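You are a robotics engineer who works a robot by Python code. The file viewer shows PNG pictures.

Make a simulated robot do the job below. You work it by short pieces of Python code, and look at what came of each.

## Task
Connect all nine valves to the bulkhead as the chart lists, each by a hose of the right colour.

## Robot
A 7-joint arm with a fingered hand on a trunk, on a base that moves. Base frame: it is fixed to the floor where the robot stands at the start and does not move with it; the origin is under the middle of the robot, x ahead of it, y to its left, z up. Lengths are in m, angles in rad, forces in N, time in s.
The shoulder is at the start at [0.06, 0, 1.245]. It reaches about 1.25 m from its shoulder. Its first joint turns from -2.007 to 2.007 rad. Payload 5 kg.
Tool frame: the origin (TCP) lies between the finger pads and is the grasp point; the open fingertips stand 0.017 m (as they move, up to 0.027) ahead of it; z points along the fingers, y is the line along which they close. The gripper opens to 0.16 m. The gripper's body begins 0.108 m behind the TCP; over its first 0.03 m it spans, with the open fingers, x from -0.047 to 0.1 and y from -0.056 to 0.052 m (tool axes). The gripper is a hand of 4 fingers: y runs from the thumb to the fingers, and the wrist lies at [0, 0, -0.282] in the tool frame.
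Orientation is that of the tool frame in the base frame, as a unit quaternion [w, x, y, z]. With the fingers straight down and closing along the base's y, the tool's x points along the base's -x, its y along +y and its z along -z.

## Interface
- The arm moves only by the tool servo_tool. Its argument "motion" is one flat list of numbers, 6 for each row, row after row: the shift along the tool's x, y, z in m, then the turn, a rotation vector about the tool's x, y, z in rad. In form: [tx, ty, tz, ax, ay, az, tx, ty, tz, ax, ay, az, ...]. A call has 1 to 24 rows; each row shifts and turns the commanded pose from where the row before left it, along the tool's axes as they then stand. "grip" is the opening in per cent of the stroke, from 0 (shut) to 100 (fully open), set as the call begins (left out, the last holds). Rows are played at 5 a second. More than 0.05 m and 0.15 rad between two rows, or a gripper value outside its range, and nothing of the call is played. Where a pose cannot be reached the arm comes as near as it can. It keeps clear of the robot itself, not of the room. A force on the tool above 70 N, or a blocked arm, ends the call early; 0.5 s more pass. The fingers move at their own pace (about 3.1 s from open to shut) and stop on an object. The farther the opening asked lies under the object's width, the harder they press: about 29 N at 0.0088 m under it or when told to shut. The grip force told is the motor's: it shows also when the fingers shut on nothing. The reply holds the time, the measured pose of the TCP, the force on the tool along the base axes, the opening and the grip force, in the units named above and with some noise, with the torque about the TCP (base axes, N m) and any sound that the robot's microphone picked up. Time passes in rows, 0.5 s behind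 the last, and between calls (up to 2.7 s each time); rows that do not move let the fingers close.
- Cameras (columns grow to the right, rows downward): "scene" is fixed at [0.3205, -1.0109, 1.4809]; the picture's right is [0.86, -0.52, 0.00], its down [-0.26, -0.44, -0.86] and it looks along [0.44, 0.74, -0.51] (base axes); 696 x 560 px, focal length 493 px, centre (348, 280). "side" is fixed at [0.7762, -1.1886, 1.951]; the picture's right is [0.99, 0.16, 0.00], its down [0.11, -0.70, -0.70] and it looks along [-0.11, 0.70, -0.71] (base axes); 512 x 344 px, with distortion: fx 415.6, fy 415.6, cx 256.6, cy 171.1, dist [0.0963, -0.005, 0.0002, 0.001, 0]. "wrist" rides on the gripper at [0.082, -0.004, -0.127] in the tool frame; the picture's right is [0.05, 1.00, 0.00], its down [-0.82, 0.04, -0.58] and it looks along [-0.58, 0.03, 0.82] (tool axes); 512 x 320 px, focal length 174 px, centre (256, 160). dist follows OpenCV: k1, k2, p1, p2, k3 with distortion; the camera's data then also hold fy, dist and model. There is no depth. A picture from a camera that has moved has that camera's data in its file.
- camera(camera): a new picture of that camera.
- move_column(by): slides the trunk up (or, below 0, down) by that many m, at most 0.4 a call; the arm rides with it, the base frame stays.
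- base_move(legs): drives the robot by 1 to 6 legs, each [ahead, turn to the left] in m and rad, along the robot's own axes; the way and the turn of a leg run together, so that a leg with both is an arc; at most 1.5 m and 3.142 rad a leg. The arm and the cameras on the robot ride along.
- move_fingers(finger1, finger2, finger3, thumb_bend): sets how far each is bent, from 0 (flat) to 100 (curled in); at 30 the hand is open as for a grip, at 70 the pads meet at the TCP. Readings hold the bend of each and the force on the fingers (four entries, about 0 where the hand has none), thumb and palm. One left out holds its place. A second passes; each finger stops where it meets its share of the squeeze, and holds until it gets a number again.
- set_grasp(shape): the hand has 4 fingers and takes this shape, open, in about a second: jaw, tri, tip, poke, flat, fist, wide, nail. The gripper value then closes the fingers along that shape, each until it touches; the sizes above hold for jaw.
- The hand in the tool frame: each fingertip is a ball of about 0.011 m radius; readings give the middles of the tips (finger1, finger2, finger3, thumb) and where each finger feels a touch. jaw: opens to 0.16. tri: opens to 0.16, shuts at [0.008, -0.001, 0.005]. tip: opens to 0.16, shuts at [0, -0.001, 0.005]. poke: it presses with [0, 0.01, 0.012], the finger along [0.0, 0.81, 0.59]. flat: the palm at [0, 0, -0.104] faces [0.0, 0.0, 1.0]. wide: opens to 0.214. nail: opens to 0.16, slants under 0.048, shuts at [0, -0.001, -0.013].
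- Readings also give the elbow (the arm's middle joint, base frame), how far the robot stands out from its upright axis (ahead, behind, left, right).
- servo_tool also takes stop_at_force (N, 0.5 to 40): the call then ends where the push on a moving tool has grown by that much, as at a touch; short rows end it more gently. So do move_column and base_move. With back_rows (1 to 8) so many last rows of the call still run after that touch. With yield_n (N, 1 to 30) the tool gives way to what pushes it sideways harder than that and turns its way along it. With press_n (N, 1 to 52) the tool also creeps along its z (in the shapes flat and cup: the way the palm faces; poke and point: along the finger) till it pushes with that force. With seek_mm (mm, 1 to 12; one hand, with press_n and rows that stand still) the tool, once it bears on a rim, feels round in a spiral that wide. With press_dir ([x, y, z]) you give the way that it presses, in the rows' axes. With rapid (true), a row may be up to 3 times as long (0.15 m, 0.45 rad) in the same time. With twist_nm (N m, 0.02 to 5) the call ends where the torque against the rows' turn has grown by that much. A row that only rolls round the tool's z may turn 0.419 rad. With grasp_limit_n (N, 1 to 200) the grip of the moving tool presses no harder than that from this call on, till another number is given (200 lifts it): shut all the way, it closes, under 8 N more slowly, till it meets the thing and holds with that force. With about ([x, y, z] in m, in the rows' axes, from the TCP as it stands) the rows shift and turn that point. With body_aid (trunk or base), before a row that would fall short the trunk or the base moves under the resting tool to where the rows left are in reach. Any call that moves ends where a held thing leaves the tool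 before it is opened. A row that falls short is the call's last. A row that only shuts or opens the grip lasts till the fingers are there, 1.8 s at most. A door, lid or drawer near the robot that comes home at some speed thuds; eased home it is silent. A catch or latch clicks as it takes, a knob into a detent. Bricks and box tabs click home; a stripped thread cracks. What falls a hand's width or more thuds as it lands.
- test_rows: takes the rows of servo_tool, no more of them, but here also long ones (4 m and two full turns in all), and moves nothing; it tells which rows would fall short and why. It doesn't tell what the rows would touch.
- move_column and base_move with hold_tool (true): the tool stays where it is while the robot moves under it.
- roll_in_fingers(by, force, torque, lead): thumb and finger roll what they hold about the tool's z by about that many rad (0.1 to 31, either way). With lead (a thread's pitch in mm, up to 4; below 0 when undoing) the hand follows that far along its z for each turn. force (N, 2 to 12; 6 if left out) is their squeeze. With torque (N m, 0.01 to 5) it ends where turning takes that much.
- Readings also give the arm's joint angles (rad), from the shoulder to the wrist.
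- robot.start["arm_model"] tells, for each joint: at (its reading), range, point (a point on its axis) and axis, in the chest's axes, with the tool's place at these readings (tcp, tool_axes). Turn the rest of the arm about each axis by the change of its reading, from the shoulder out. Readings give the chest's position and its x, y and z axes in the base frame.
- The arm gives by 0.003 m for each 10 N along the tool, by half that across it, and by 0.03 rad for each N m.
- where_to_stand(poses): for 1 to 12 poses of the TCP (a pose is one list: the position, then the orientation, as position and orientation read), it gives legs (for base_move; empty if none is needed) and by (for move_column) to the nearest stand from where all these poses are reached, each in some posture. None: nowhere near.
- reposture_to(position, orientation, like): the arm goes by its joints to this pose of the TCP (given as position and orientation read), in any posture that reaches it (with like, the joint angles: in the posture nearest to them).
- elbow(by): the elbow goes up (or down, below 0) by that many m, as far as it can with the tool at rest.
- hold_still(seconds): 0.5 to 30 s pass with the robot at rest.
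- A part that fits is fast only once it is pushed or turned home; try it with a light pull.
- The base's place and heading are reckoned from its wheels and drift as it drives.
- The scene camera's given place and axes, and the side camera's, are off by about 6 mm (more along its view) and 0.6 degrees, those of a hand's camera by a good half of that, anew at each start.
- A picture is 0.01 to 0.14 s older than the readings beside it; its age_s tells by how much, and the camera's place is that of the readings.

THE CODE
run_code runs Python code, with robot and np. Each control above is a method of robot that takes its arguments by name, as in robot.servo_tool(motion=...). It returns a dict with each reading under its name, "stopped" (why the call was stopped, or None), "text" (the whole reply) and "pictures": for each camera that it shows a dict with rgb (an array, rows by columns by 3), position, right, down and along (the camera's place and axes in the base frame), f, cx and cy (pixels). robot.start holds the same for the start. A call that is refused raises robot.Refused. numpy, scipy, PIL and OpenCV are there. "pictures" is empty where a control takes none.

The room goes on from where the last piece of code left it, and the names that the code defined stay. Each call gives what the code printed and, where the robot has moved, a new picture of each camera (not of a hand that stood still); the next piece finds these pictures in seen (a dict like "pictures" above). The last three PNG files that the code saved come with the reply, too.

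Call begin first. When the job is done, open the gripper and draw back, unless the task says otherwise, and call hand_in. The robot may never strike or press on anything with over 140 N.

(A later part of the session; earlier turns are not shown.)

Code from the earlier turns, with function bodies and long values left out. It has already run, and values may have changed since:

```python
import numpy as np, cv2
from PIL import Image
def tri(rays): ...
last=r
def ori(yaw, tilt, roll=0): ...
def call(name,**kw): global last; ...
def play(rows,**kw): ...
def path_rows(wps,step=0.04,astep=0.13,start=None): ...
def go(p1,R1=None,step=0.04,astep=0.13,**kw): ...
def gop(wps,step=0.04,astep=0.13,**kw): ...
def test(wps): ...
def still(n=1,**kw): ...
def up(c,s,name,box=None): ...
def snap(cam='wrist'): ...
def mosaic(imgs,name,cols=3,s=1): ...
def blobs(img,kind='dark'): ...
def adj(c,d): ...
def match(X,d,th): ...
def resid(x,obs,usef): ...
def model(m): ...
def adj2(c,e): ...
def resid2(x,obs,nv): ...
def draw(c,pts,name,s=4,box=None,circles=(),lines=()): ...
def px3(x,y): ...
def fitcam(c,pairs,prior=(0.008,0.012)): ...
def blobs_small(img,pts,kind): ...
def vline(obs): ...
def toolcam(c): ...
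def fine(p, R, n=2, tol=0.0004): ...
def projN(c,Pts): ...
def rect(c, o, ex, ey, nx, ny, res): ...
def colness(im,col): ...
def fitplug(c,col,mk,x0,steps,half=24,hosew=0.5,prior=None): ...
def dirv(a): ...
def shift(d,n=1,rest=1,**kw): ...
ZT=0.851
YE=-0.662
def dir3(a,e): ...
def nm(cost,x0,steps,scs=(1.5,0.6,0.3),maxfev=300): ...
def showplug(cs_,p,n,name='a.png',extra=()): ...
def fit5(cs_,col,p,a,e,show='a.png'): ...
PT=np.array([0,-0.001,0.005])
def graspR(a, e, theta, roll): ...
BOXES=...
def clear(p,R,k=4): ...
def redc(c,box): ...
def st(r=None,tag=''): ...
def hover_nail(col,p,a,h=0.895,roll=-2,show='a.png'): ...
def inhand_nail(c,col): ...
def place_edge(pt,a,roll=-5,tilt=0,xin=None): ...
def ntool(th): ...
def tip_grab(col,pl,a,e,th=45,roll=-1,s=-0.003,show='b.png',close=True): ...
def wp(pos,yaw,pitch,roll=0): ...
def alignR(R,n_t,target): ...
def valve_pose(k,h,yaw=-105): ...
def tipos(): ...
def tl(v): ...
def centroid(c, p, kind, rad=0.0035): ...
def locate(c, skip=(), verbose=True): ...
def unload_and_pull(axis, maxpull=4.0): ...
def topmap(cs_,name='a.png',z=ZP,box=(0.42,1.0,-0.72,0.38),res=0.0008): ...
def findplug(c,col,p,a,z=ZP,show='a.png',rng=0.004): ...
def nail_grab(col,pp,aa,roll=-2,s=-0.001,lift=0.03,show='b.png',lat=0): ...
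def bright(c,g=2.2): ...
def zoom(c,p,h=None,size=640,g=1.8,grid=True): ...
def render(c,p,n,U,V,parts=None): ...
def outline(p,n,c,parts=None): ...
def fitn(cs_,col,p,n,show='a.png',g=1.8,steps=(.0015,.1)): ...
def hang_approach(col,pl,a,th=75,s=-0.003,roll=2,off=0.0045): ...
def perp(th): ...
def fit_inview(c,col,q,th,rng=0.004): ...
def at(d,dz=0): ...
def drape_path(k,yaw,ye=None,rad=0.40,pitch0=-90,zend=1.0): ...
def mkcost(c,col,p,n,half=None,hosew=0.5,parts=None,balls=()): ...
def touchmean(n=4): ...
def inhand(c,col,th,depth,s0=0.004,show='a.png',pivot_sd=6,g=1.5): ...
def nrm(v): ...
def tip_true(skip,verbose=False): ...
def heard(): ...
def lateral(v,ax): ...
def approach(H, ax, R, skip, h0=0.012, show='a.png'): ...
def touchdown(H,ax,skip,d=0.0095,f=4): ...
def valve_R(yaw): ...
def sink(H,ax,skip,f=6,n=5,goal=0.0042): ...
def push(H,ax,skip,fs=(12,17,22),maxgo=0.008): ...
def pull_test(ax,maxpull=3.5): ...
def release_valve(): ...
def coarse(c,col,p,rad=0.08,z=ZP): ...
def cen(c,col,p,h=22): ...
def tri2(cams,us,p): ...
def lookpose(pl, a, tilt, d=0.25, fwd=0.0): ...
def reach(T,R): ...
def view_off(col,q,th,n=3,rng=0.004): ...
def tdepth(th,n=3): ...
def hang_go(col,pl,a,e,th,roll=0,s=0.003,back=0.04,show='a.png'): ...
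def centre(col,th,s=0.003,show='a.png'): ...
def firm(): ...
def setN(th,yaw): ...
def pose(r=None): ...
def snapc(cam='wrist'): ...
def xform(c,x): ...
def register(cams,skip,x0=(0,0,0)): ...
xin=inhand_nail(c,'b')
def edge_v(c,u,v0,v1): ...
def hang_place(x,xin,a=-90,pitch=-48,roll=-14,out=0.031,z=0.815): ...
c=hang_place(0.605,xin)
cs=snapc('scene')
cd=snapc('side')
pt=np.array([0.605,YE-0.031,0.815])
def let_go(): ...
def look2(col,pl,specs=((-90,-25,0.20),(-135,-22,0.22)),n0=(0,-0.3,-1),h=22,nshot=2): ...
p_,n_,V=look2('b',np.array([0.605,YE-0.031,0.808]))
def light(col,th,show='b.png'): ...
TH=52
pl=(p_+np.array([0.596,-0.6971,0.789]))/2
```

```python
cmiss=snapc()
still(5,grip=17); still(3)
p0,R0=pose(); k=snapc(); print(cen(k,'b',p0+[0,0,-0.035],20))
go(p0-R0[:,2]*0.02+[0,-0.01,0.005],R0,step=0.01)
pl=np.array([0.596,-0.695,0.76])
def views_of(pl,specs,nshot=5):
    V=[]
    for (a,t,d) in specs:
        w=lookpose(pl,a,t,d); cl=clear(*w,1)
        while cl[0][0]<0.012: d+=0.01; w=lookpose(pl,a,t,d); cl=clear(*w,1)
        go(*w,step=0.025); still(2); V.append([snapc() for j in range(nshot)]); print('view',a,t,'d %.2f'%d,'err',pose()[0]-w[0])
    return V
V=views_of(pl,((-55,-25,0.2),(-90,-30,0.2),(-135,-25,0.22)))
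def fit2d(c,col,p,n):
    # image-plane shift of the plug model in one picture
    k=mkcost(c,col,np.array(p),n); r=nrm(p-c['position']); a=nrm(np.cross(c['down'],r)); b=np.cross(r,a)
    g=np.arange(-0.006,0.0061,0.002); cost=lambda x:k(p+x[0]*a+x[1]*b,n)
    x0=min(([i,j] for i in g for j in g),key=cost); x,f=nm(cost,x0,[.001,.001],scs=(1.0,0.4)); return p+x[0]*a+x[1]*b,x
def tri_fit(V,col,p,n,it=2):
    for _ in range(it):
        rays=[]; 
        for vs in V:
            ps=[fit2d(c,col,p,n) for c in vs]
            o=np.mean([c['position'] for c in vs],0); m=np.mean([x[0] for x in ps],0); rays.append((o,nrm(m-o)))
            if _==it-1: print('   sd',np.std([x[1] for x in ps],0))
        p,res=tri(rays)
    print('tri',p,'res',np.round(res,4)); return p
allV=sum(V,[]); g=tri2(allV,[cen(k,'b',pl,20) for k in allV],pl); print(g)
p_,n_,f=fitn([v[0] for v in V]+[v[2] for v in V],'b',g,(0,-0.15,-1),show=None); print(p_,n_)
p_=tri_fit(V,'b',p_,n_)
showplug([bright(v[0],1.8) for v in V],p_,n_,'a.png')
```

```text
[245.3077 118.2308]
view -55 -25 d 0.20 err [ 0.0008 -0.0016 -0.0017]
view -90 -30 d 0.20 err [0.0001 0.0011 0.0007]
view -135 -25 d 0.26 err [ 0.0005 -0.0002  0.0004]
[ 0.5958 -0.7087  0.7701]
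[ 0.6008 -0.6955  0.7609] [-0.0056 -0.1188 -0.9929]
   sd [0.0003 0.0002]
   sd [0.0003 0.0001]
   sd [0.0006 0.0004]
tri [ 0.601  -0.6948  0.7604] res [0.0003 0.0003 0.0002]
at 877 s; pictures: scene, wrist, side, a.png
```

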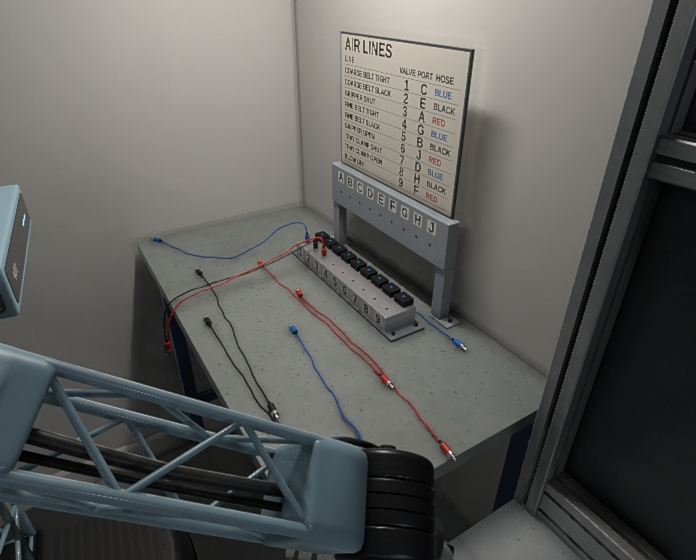

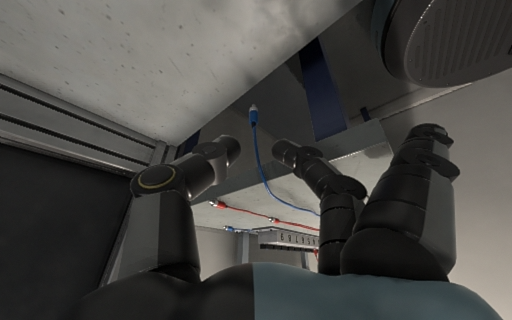

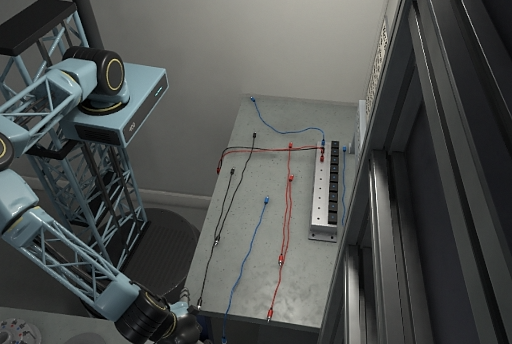

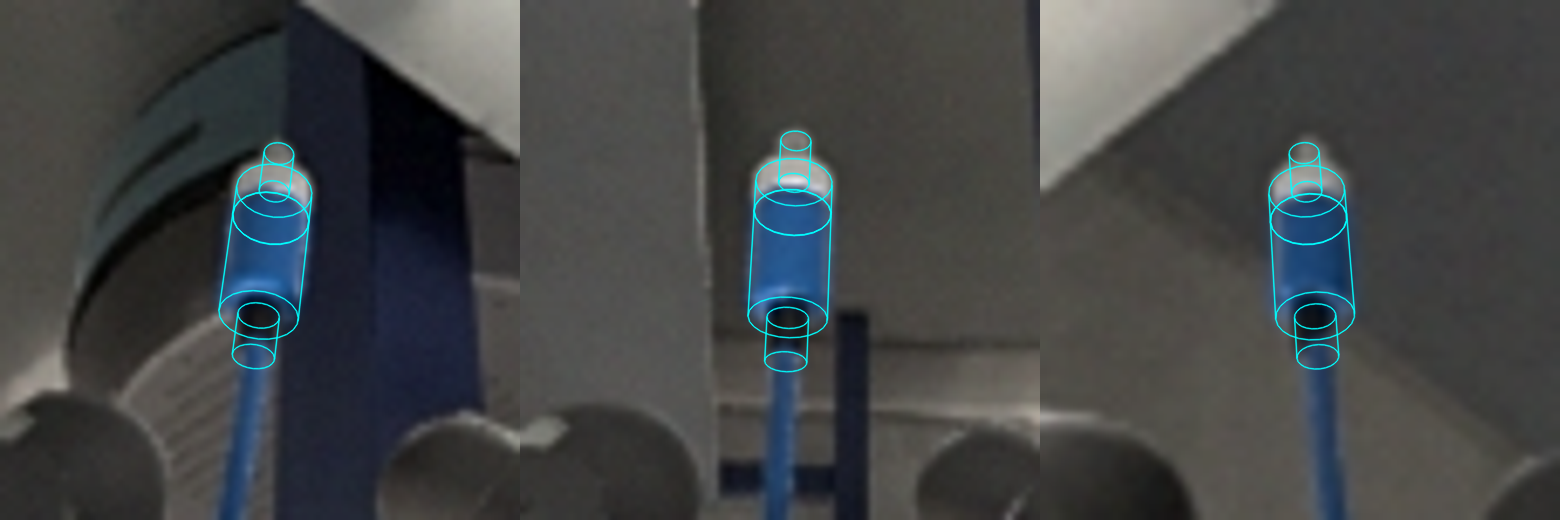

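```python
TH=55; pl=p_.copy()
go(*lookpose(pl,-90,-28,0.21),step=0.025)
R=graspR(-92,-83,TH,-5); s=0.002; T=pl-s*dir3(-92,-83)-R@PT; print(clear(T,R,3),reach(T,R))
A=T-R[:,2]*0.03
go(A,R,step=0.015); fine(A,R,n=1,tol=0.001); go(T,R,step=0.006,stop_at_force=3); fine(T,R,n=2,tol=0.0007); still(2)
def report(col,pl,th,s):
    c=snapc(); q=c['Rt'].T@(pl-c['tcp']); q0=PT+s*ntool(th); dq=q-q0
    qq,nn,x,t=fit_inview(c,col,q,th)
    print('  predicted axial %.4f lat %.4f depth %.4f | seen-minus-predicted axial %.4f lat %.4f yaw %.1f'%(dq@ntool(th),dq[1],dq@perp(th),*x),'w',last['gripper_width'],last['finger forces'],last.get('touch'))
    return c,qq
def crop(c,g=1.7,k=4): return cv2.resize(bright(c,g)['rgb'][95:195,205:305],None,fx=k,fy=k,interpolation=cv2.INTER_CUBIC)
c,qq=report('b',pl,TH,s); ims=[crop(c)]; cpre=c
still(3,grip=11,grasp_limit_n=3); c,qq=report('b',pl,TH,s); ims.append(crop(c)); print(last['fingertips'])
mosaic(ims,'a.png',cols=2)
```

```text
[(0.0114, 'f3', 'table'), (0.0189, 'f3d', 'table'), (0.0296, 'f3p', 'table')] 0.8645335966301011
  predicted axial -0.0011 lat -0.0003 depth 0.0008 | seen-minus-predicted axial 0.0009 lat 0.0006 yaw 1.7 w 0.0264 [0.0, 0.0, 0.0, 0.1, 0.0, 0.0] None
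  predicted axial -0.0011 lat -0.0003 depth 0.0008 | seen-minus-predicted axial 0.0013 lat -0.0000 yaw 1.1 w 0.0191 [0.0, 0.1, 0.0, 0.0, 0.1, 0.0] None
[[0.0296, 0.123, -0.0132], [0.0001, 0.019, 0.0061], [-0.0295, 0.1229, -0.013], [0.0001, -0.0216, 0.0039]]
at 892 s; pictures: scene, wrist, side, a.png
```

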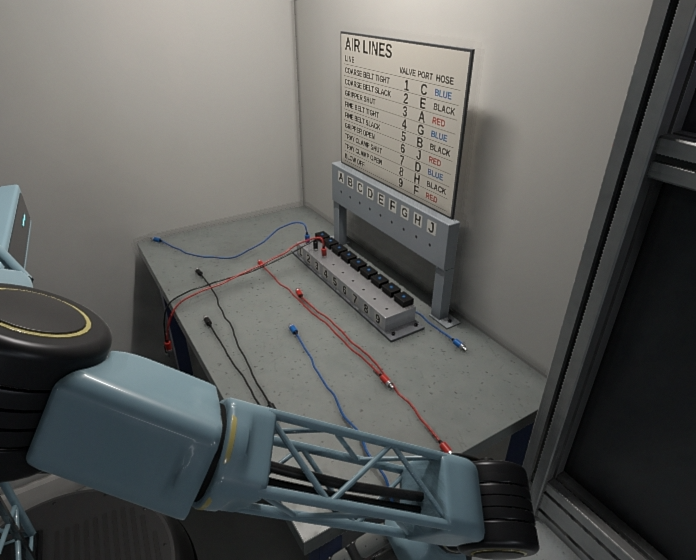

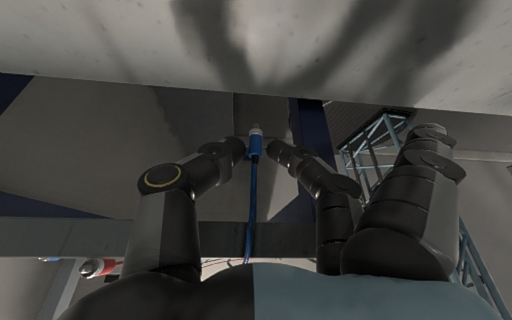

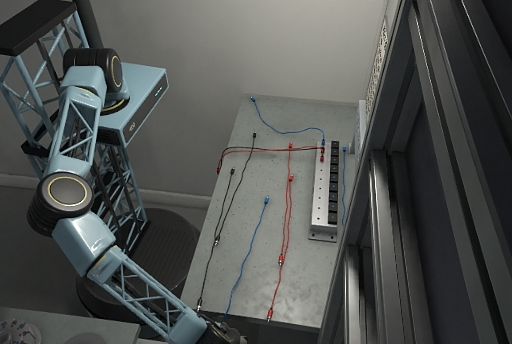

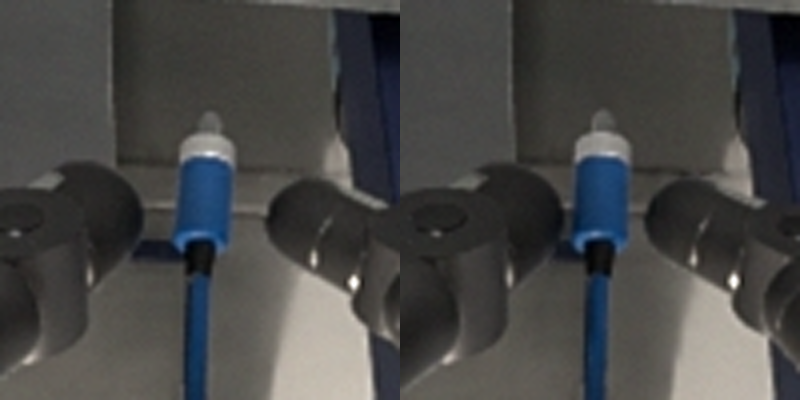

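```python
ims=[]
for g_ in (8,6,4):
    still(3,grip=g_); c,q2=report('b',pl,TH,s); ims.append(crop(c)); print(g_,last['fingertips'][1],last['fingertips'][3])
    if last['finger forces'][1]>1.5 or np.linalg.norm(q2-qq)>0.003: break
d=tdepth(TH); print(d)
mosaic(ims,'a.png',cols=3)
```

```text
predicted axial -0.0011 lat -0.0003 depth 0.0007 | seen-minus-predicted axial 0.0016 lat -0.0028 yaw -2.6 w 0.0128 [0.0, 0.0, 0.0, 0.0, 0.1, 0.0] None
8 [-0.0002, 0.0168, 0.0074] [0.0004, -0.0187, 0.0046]
  predicted axial -0.0011 lat -0.0003 depth 0.0008 | seen-minus-predicted axial -0.0067 lat -0.0009 yaw 2.2 w 0.0077 [0.0, 0.0, 0.0, 0.0, 0.0, 0.1] None
6 [-0.0002, 0.0153, 0.0065] [0.0006, -0.0177, 0.0051]
None
at 902 s; pictures: scene, wrist, side, a.png
```

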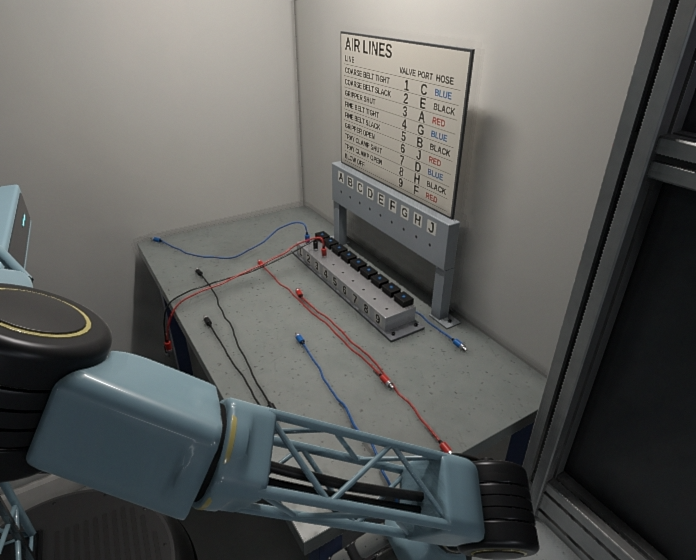

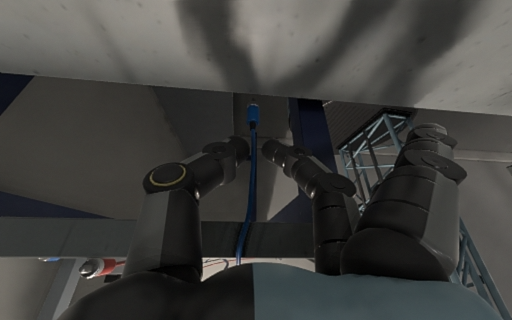

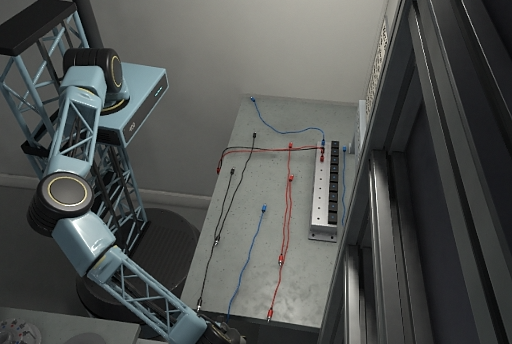

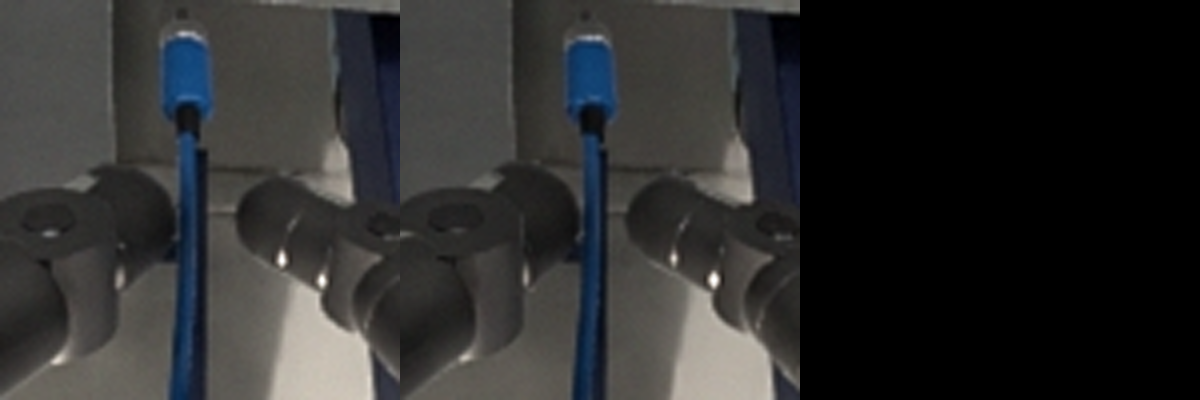

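```python
still(2,grip=17)
p0,R0=pose(); go(p0-R0[:,2]*0.04+[0,-0.012,0.01],R0,step=0.02)
gop([(np.array([0.60,-0.72,0.92]),ori(-92,-10)),(np.array([0.62,-0.40,0.95]),ori(-95,0))],step=0.04)
call('set_grasp',shape='nail'); still(5,grip=15)
c=snapc(); print(last['fingertips']); st()
im,Pts=rect(c,[0.63,-0.38,ZT+0.002],[0,-1,0],[-1,0,0],500,250,0.0006)
m=colness(im,'b')>0.5
for yv in (-0.28,-0.30,-0.32,-0.34,-0.36,-0.38,-0.40,-0.44):
    sel=m&(np.abs(Pts[...,1]-yv)<0.002); print(yv,sel.sum(),Pts[sel][:,0].mean() if sel.any() else None)
Image.fromarray(im).resize((1000,500)).save('a.png')
```

```text
[[0.0303, 0.125, -0.0151], [-0.0002, 0.0228, -0.0121], [-0.0302, 0.1222, -0.0123], [0.0006, -0.0251, -0.0134]]
 p [0.6233, -0.3978, 0.9525] F [-0.08, 0.03, 0.05] w 0.0242 bend [1.0, 69.0, 3.0, 54.0] ff [0.0, 0.0, 0.0, 0.0, 0.1] elb [0.3024, -0.5325, 1.5441] J [ 1.1   0.92  0.96  2.09  2.   -0.79  0.6 ] 
-0.28 125 0.6560424
-0.3 29 0.655044827586207
-0.32 0 None
-0.34 48 0.6518
-0.36 12 0.6497499999999999
-0.38 0 None
-0.4 3 0.6411
-0.44 9 0.6377
at 915 s; pictures: scene, wrist, side, a.png
```

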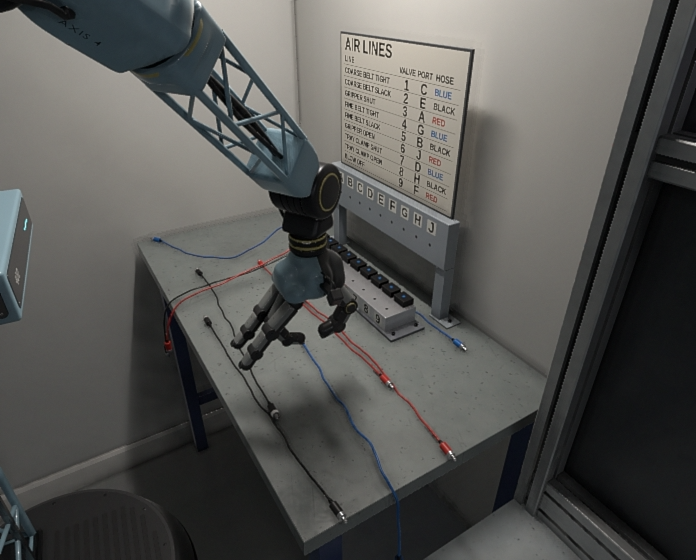

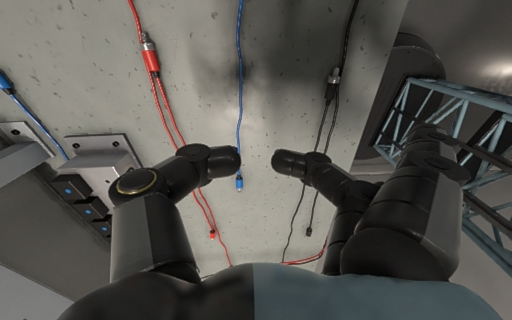

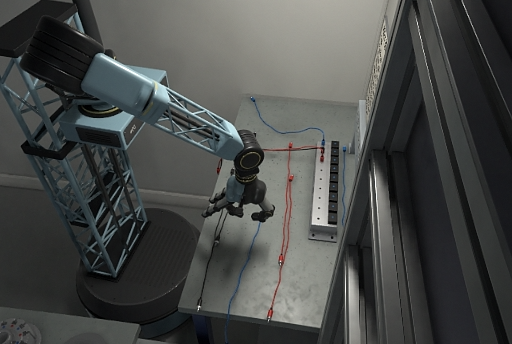

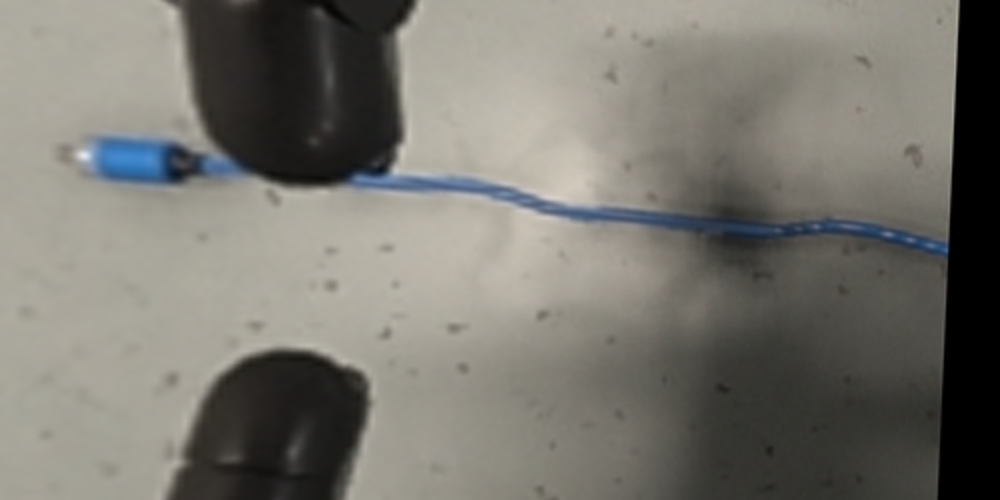

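```python
def pin_drag(xy,a,vec,lift=True):
    R=ori(a,0,2); tb=np.array([0.0006,-0.028,0.0]); T=np.array([xy[0],xy[1],ZT+0.004])-R@tb
    print('thumb/finger z',(R@np.array([0,-0.025,0.0]))[2],(R@np.array([0,0.023,-0.001]))[2])
    go(T+[0,0,0.012],R,step=0.025); fine(T+[0,0,0.004],R,n=1,tol=0.001)
    for i in range(4):
        still(4,press_n=3)
        if last['ft_force'][2]>2: break
    print('pinned',pose()[0]-T,last['ft_force'],last['finger forces'])
    n=int(np.ceil(np.linalg.norm(vec)/0.006)); shift(vec,n=n,rest=1,press_n=3); st()
    if lift: shift([0,0,0.05],n=4)
    return snapc()
c=pin_drag((0.652,-0.34),-96,np.array([0.008,0.074,0]))
cs=snapc('scene'); Image.fromarray(cs['rgb'][330:560,260:480]).resize((880,920),Image.BICUBIC).save('a.png')
```

```text
thumb/finger z 0.0008724874175625243 0.00019670240286157357
pinned [ 0.0012 -0.0014 -0.0044] [0.8, 0.4, 2.4] [0.3, 0.0, 0.0, 0.0, 0.0, 0.0]
 p [0.6347, -0.2594, 0.8497] F [0.2, -0.2, 2.9] w 0.0236 bend [1.0, 69.0, 1.0, 55.0] ff [0.0, 0.0, 0.5, 0.1, 0.0] elb [0.4272, -0.4782, 1.4907] J [ 0.77  1.02  0.79  2.16  1.69 -0.65  1.13]
at 928 s; pictures: scene, wrist, side, a.png
```

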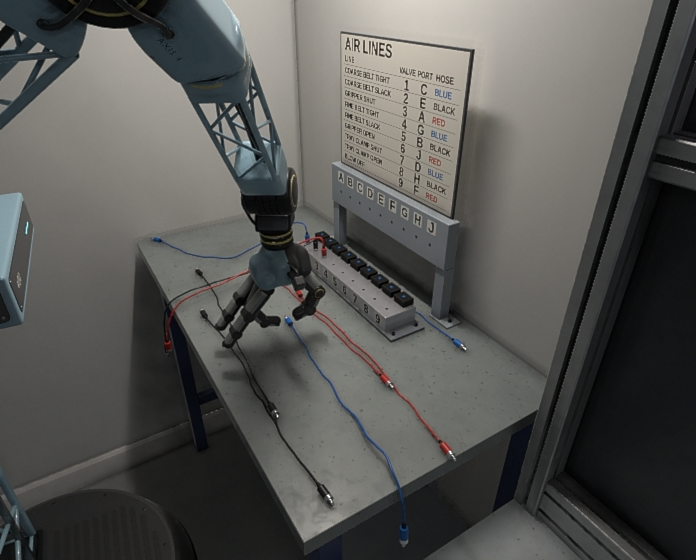

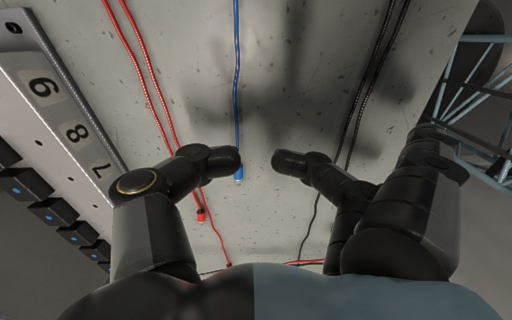

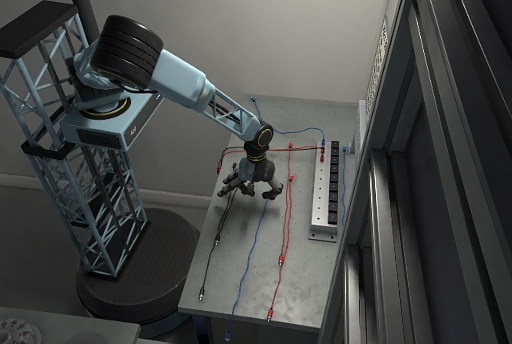

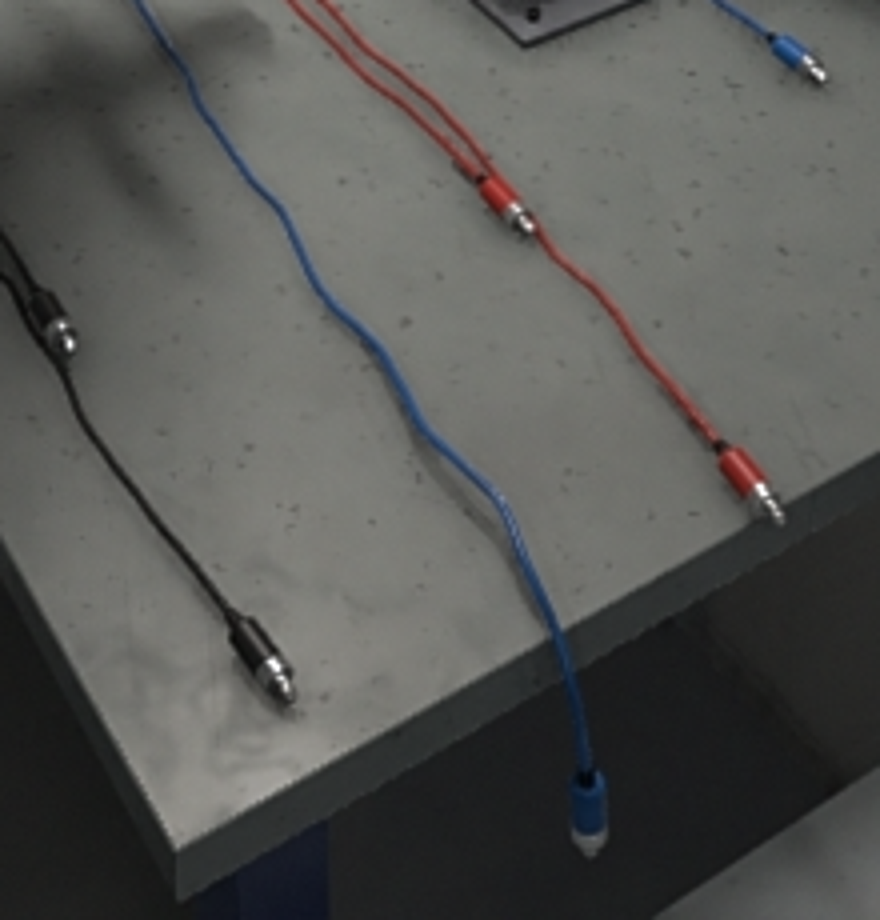

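```python
cs=snapc('scene'); cd=snapc('side')
g0=np.array([0.605,-0.697,0.80]); g=tri2([cs,cd],[cen(cs,'b',g0,14),cen(cd,'b',g0,10)],g0); print('fixed cams',g)
gop([(np.array([0.62,-0.55,0.96]),ori(-80,-10)),(np.array([0.62,-0.70,0.93]),ori(-60,-20))],step=0.04)
call('set_grasp',shape='tip'); still(4,grip=17)
def measure(col,g,specs=((-55,-25,0.2),(-135,-25,0.22),(-90,-28,0.2)),n0=(0,-0.3,-1),nshot=3):
    V=views_of(g,specs,nshot=nshot)
    p_=tri_fit(V,col,g,nrm(np.array(n0,float)),it=2)
    p_,n_,f=fitn([v[0] for v in V]+[v[-1] for v in V],col,p_,n0,show=None)
    p_=tri_fit(V,col,p_,n_,it=1); print(p_,n_,'az %.1f el %.1f'%(np.degrees(np.arctan2(n_[1],n_[0])),np.degrees(np.arcsin(n_[2]))))
    showplug([bright(v[0],1.8) for v in V],p_,n_,'a.png'); return p_,n_,V
p_,n_,V=measure('b',g)
```

```text
fixed cams [ 0.6216 -0.6872  0.7826]
view -55 -25 d 0.21 err [-0.0009  0.0011 -0.0013]
view -135 -25 d 0.25 err [ 0.0012 -0.0006  0.001 ]
view -90 -28 d 0.20 err [-0.0012 -0.     -0.0003]
   sd [0.0012 0.0015]
   sd [0.0041 0.0025]
   sd [0.001  0.0004]
tri [ 0.621  -0.6921  0.7861] res [0.002  0.002  0.0038]
   sd [0.0013 0.0016]
   sd [0.0042 0.0026]
   sd [0.0011 0.0004]
tri [ 0.6207 -0.6919  0.7858] res [0.002  0.002  0.0038]
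[ 0.6207 -0.6919  0.7858] [-0.0555 -0.2055 -0.9771] az -105.1 el -77.7
at 952 s; pictures: scene, wrist, side, a.png
```

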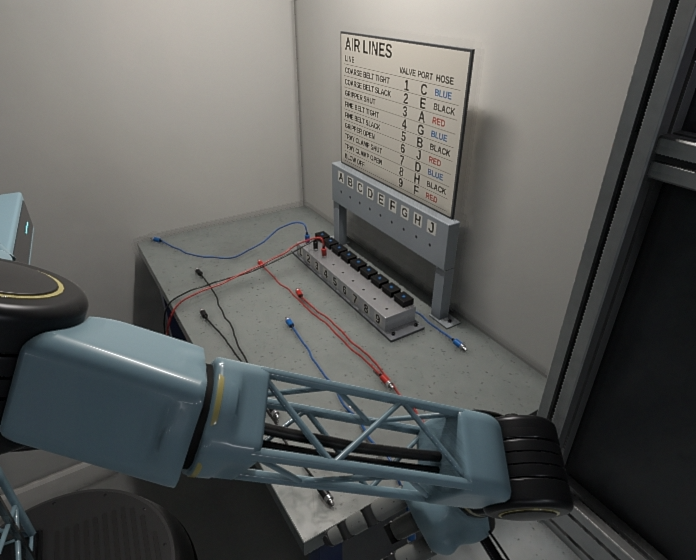

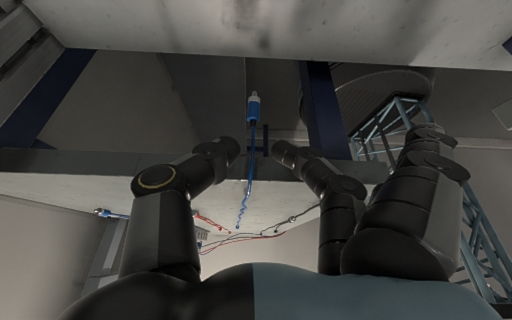

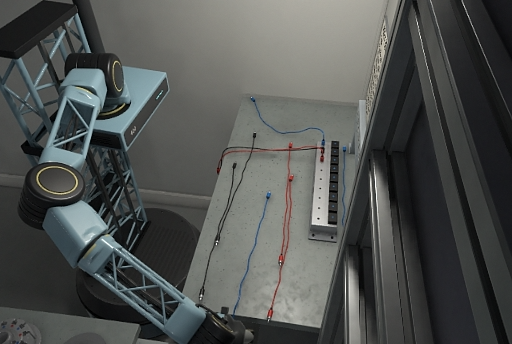

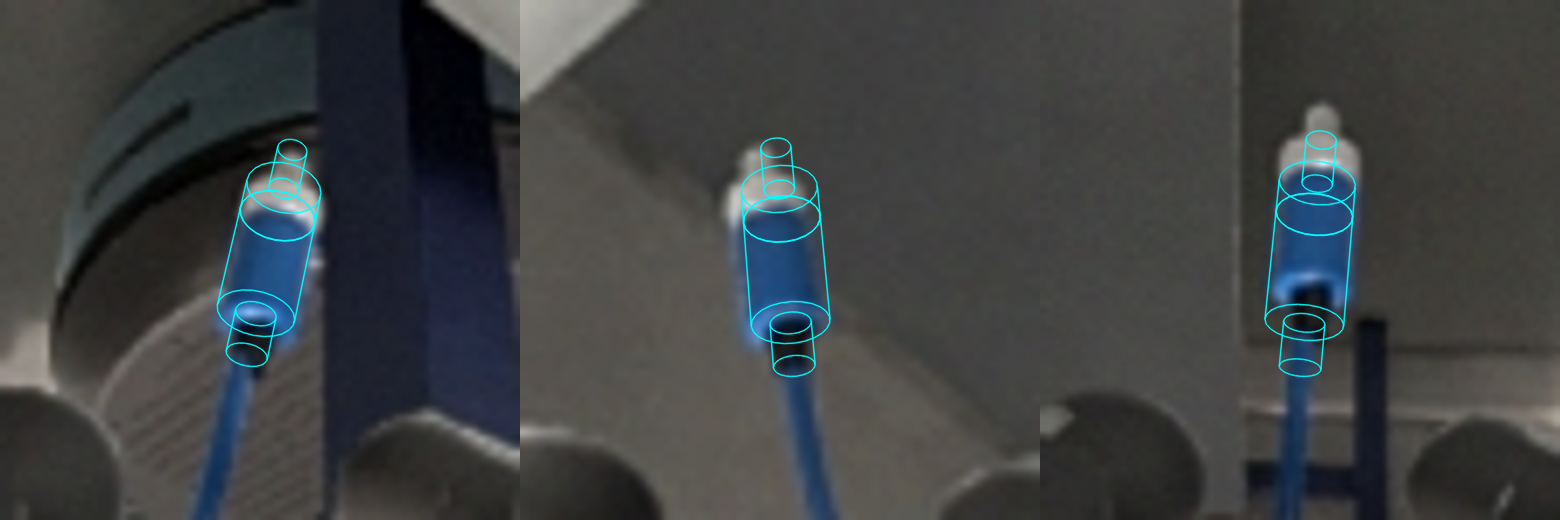

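```python
def blob(c,col,p,h=26):
    u=projN(c,np.array(p)).astype(int); x0,y0=max(u[0]-h,0),max(u[1]-h,0)
    im=c['rgb'][y0:u[1]+h,x0:u[0]+h]; m=(colness(im,col)>0.5).astype(np.uint8)
    m=cv2.morphologyEx(m,cv2.MORPH_OPEN,cv2.getStructuringElement(cv2.MORPH_ELLIPSE,(7,7)))
    w=colness(im,col)*cv2.dilate(m,np.ones((3,3),np.uint8)); yy,xx=np.mgrid[:w.shape[0],:w.shape[1]]
    return np.array([(w*xx).sum()/w.sum()+x0,(w*yy).sum()/w.sum()+y0])
for rep in range(4):
    t0=still(1)['t']; U=[]
    cams=[snapc() for i in range(8)]
    U=np.array([blob(k,'b',p_)-projN(k,p_) for k in cams]); print(t0,'mean',U.mean(0),'sd',U.std(0))
    if U.mean(0)[1]<-22: break
    call('hold_still',seconds=2)
print(still(1)['t'])
```

```text
955.5 mean [-1.2206 -4.759 ] sd [1.1296 0.4277]
961.3 mean [-1.7343 -4.7832] sd [1.8562 0.5875]
967.1 mean [-1.5562 -4.7642] sd [1.1403 0.2305]
972.8 mean [-1.0639 -4.7144] sd [1.0331 0.263 ]
978.6
at 979 s; pictures: scene, wrist, side
```

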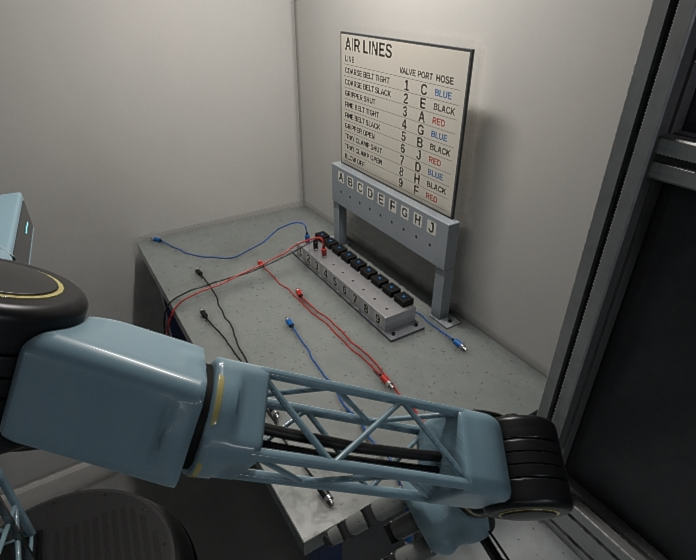

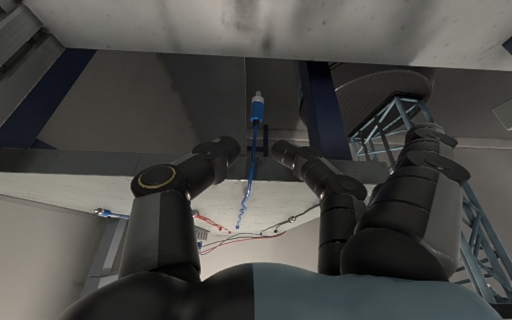

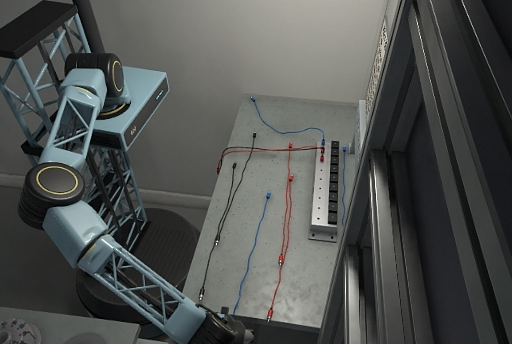

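```python
g=p_+[0.001,0,-0.006]
p_,n_,V=measure('b',g,n0=n_,nshot=6)
TH=58; pl=p_.copy(); el=np.degrees(np.arcsin(n_[2]))
R=graspR(-92,el,TH,-8); s=0.001; T=pl-s*dir3(-92,el)-R@PT; print(clear(T,R,3),reach(T,R))
A=T-R[:,2]*0.03
go(A,R,step=0.015); fine(A,R,n=1,tol=0.001); go(T,R,step=0.006,stop_at_force=3); fine(T,R,n=2,tol=0.0007); still(2)
for i in range(4): c,qq=report('b',pl,TH,s)
mosaic([crop(c)],'b.png',cols=1)
```

```text
view -55 -25 d 0.20 err [-0.0003  0.0006  0.0001]
view -135 -25 d 0.26 err [ 0.0009 -0.0024  0.0001]
view -90 -28 d 0.20 err [0.0014 0.0007 0.0009]
   sd [0.0009 0.0008]
   sd [0.0013 0.0007]
   sd [0.0014 0.0004]
tri [ 0.6235 -0.694   0.7826] res [0.0011 0.0011 0.0003]
   sd [0.0008 0.0008]
   sd [0.0013 0.0007]
   sd [0.0014 0.0003]
tri [ 0.6237 -0.694   0.7826] res [0.001  0.001  0.0003]
[ 0.6237 -0.694   0.7826] [ 0.0024 -0.2287 -0.9735] az -89.4 el -76.8
[(0.0116, 'f3', 'table'), (0.0155, 'f3d', 'table'), (0.0199, 'thm', 'table')] 0.8364775442054313
  predicted axial -0.0008 lat 0.0003 depth -0.0019 | seen-minus-predicted axial -0.0009 lat -0.0010 yaw 3.1 w 0.027 [0.0, 0.0, 0.1, 0.0, 0.0, 0.1] None
  predicted axial -0.0008 lat 0.0003 depth -0.0019 | seen-minus-predicted axial -0.0008 lat 0.0004 yaw 2.6 w 0.027 [0.0, 0.0, 0.1, 0.0, 0.0, 0.1] None
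  predicted axial -0.0008 lat 0.0003 depth -0.0019 | seen-minus-predicted axial -0.0008 lat -0.0007 yaw 1.6 w 0.027 [0.0, 0.0, 0.1, 0.0, 0.0, 0.1] None
  predicted axial -0.0008 lat 0.0003 depth -0.0019 | seen-minus-predicted axial -0.0005 lat 0.0008 yaw 1.7 w 0.027 [0.0, 0.0, 0.1, 0.0, 0.0, 0.1] None
at 1011 s; pictures: scene, wrist, side, a.png, b.png
```

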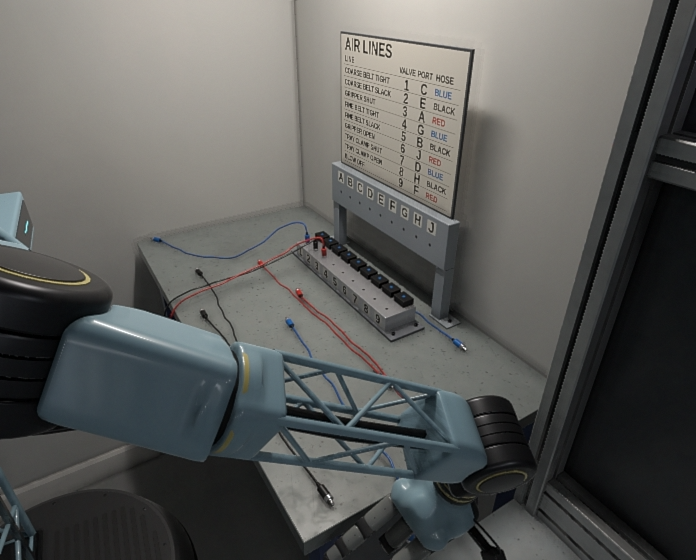

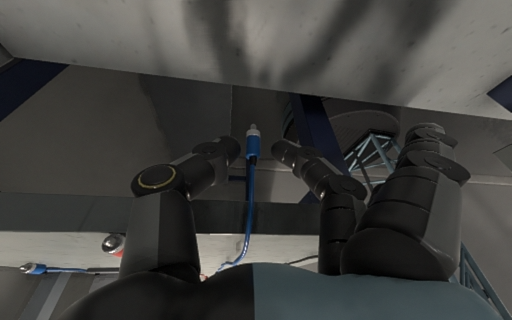

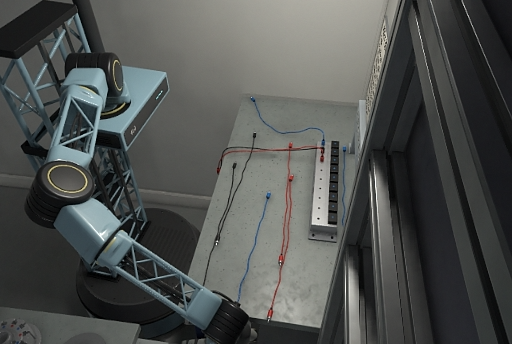

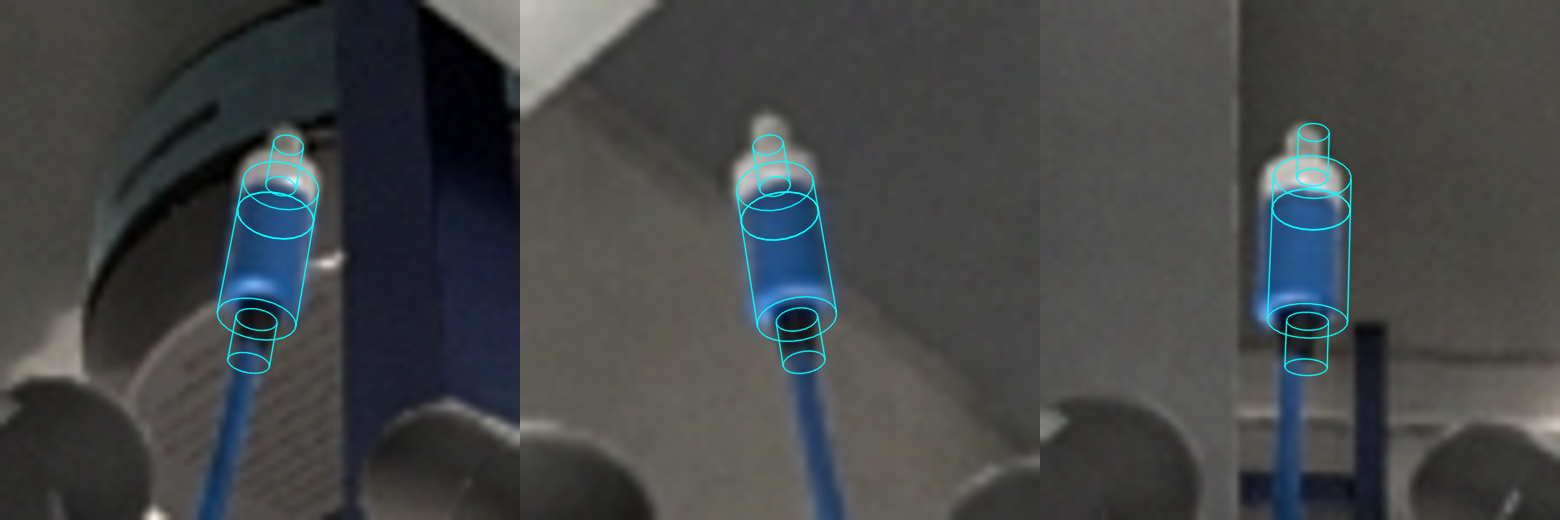

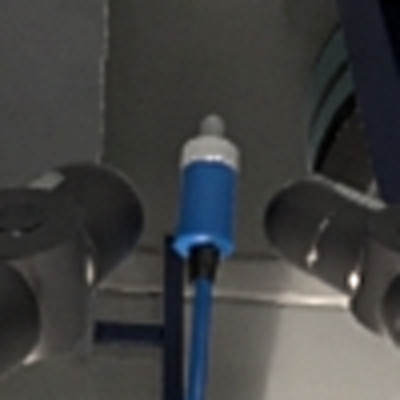

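```python
still(5,grip=0,grasp_limit_n=10); print(last['finger forces'],last['gripper_width'],last.get('touch'),last['fingertips'])
d=tdepth(TH); print('depth',d); c=snapc()
if d is not None: Q,N=inhand(c,'b',TH,d,s0=0.002)
else: mosaic([crop(c)],'a.png',cols=1)
```

```text
[0.1, 0.0, 0.0, 0.0, 0.1, 0.0] 0.0001 None [[0.0303, 0.1026, 0.0007], [-0.0009, 0.0129, 0.0078], [-0.0298, 0.1027, 0.0006], [0.0001, -0.0099, 0.0064]]
depth None
at 1018 s; pictures: scene, wrist, side, a.png
```

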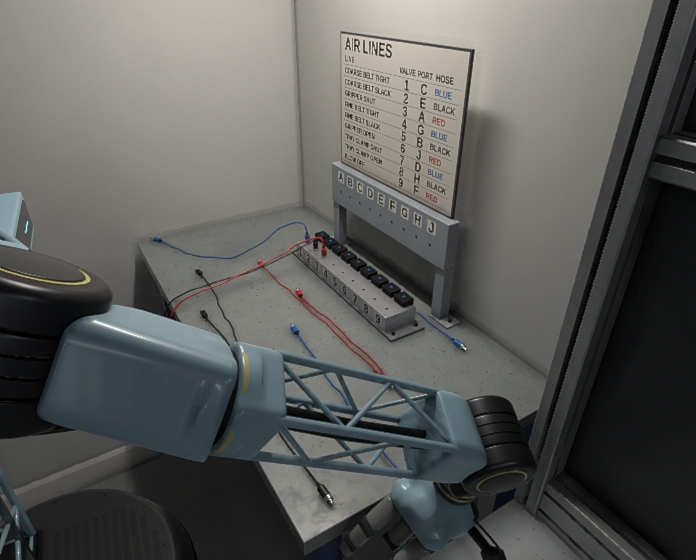

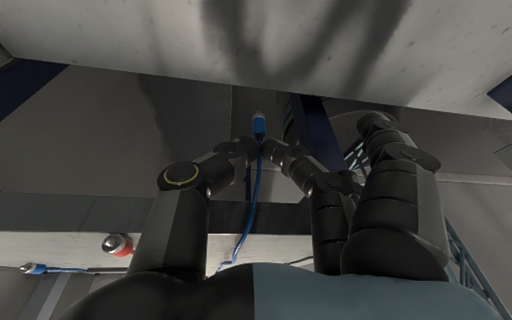

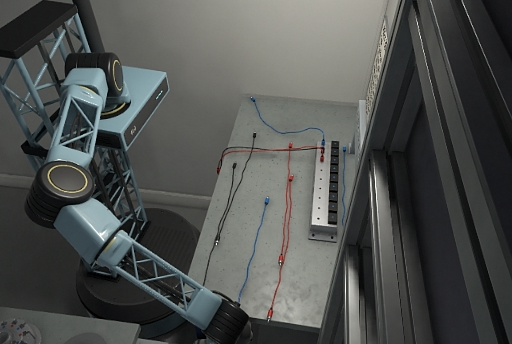

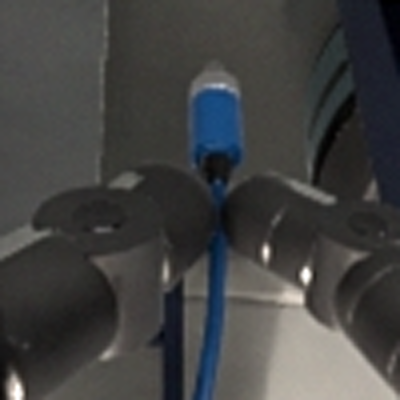

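```python
p0,R0=pose(); go(p0-R0[:,2]*0.02+[0,-0.012,0.004],R0,step=0.008); still(1,grip=17)
p0,R0=pose(); go(p0-R0[:,2]*0.02+[0,-0.005,0.01],R0,step=0.02)
gop([(np.array([0.62,-0.72,0.92]),ori(-92,-10)),(np.array([0.63,-0.38,0.95]),ori(-95,0))],step=0.04)
call('set_grasp',shape='nail'); still(5,grip=15)
c=snapc(); far=coarse(c,'b',(0.66,-0.24)); print('far',far)
def hose_x(c,col,yv,x0,half=0.04):
    im,Pts=rect(c,[x0,yv,ZT+0.002],[0,-1,0],[-1,0,0],40,int(2*half/0.0005),0.0005)
    w=colness(im,col) if col!='k' else np.clip(np.median(im.mean(2))*0.6-im.mean(2),0,None)
    w=np.clip(w-0.5*w.max(),0,None); return float((w*Pts[...,0]).sum()/w.sum())
yv=far[1]-0.09; xv=hose_x(c,'b',yv,far[0]-0.008,0.025); print(xv,yv)
draw(c,[[xv,yv,ZT+0.002],far],'a.png',2,(128,0,384,240))
```

```text
far [ 0.6571 -0.2602  0.858 ]
0.6539565509336991 -0.35017510548523234
at 1029 s; pictures: scene, wrist, side, a.png
```

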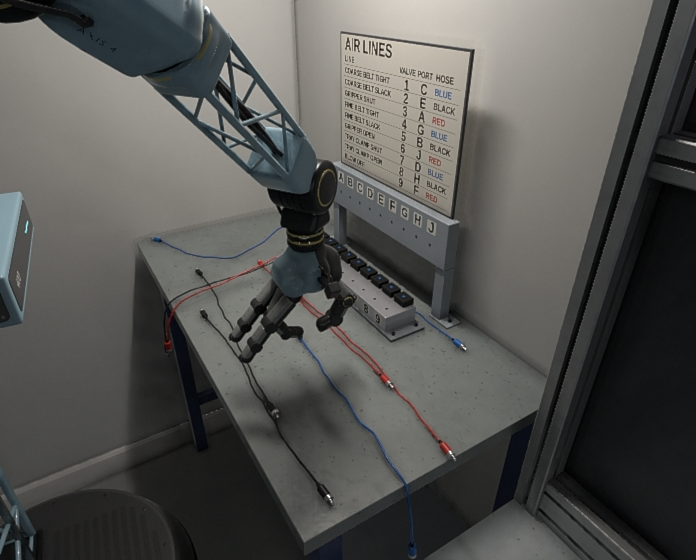

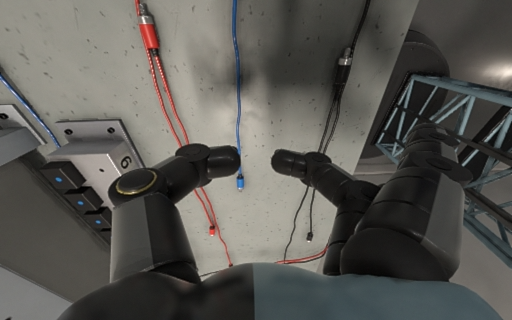

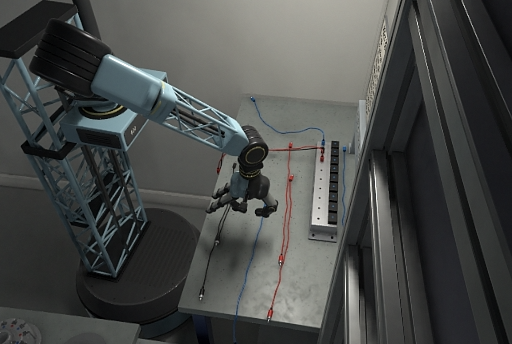

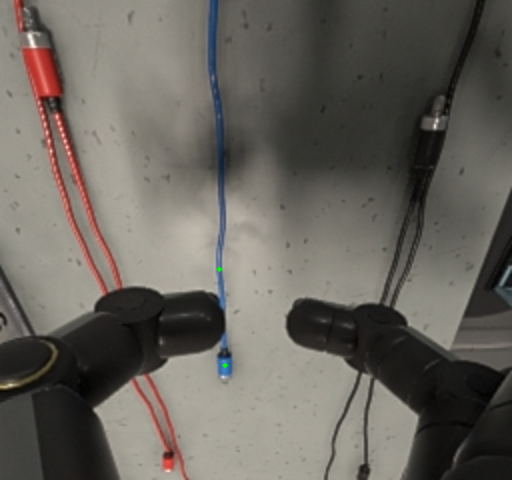

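```python
def pin_drag(xy,a,vec,lift=True,roll=-4):
    R=ori(a,0,roll); tb=np.array([0.0006,-0.028,0.0]); T=np.array([xy[0],xy[1],ZT+0.004])-R@tb
    go(T+[0,0,0.012],R,step=0.025); fine(T+[0,0,0.004],R,n=1,tol=0.001)
    for i in range(4):
        still(4,press_n=3)
        if last['ft_force'][2]>2: break
    print('pinned',pose()[0]-T,last['ft_force'],last['finger forces'])
    n=int(np.ceil(np.linalg.norm(vec)/0.007)); shift(vec,n=n,rest=1,press_n=3); st()
    if lift: shift([0,0,0.06],n=4)
    return snapc()
c=pin_drag((xv,yv),-95,np.array([0.0,0.15,0]))
cs=snapc('scene'); Image.fromarray(cs['rgb'][330:560,260:480]).resize((880,920),Image.BICUBIC).save('a.png')
```

```text
pinned [ 0.0001 -0.0004 -0.0047] [0.7, 0.0, 2.4] [0.1, 0.0, 0.0, 0.0, 0.1, 0.1]
 p [0.6271, -0.1937, 0.852] F [-0.7, -3.5, 5.1] w 0.0245 bend [2.0, 69.0, 1.0, 54.0] ff [0.0, 0.0, 0.0, 0.0, 0.1] elb [0.4674, -0.451, 1.4732] J [ 0.67  1.06  0.84  2.12  1.84 -0.75  1.1 ]
at 1043 s; pictures: scene, wrist, side, a.png
```

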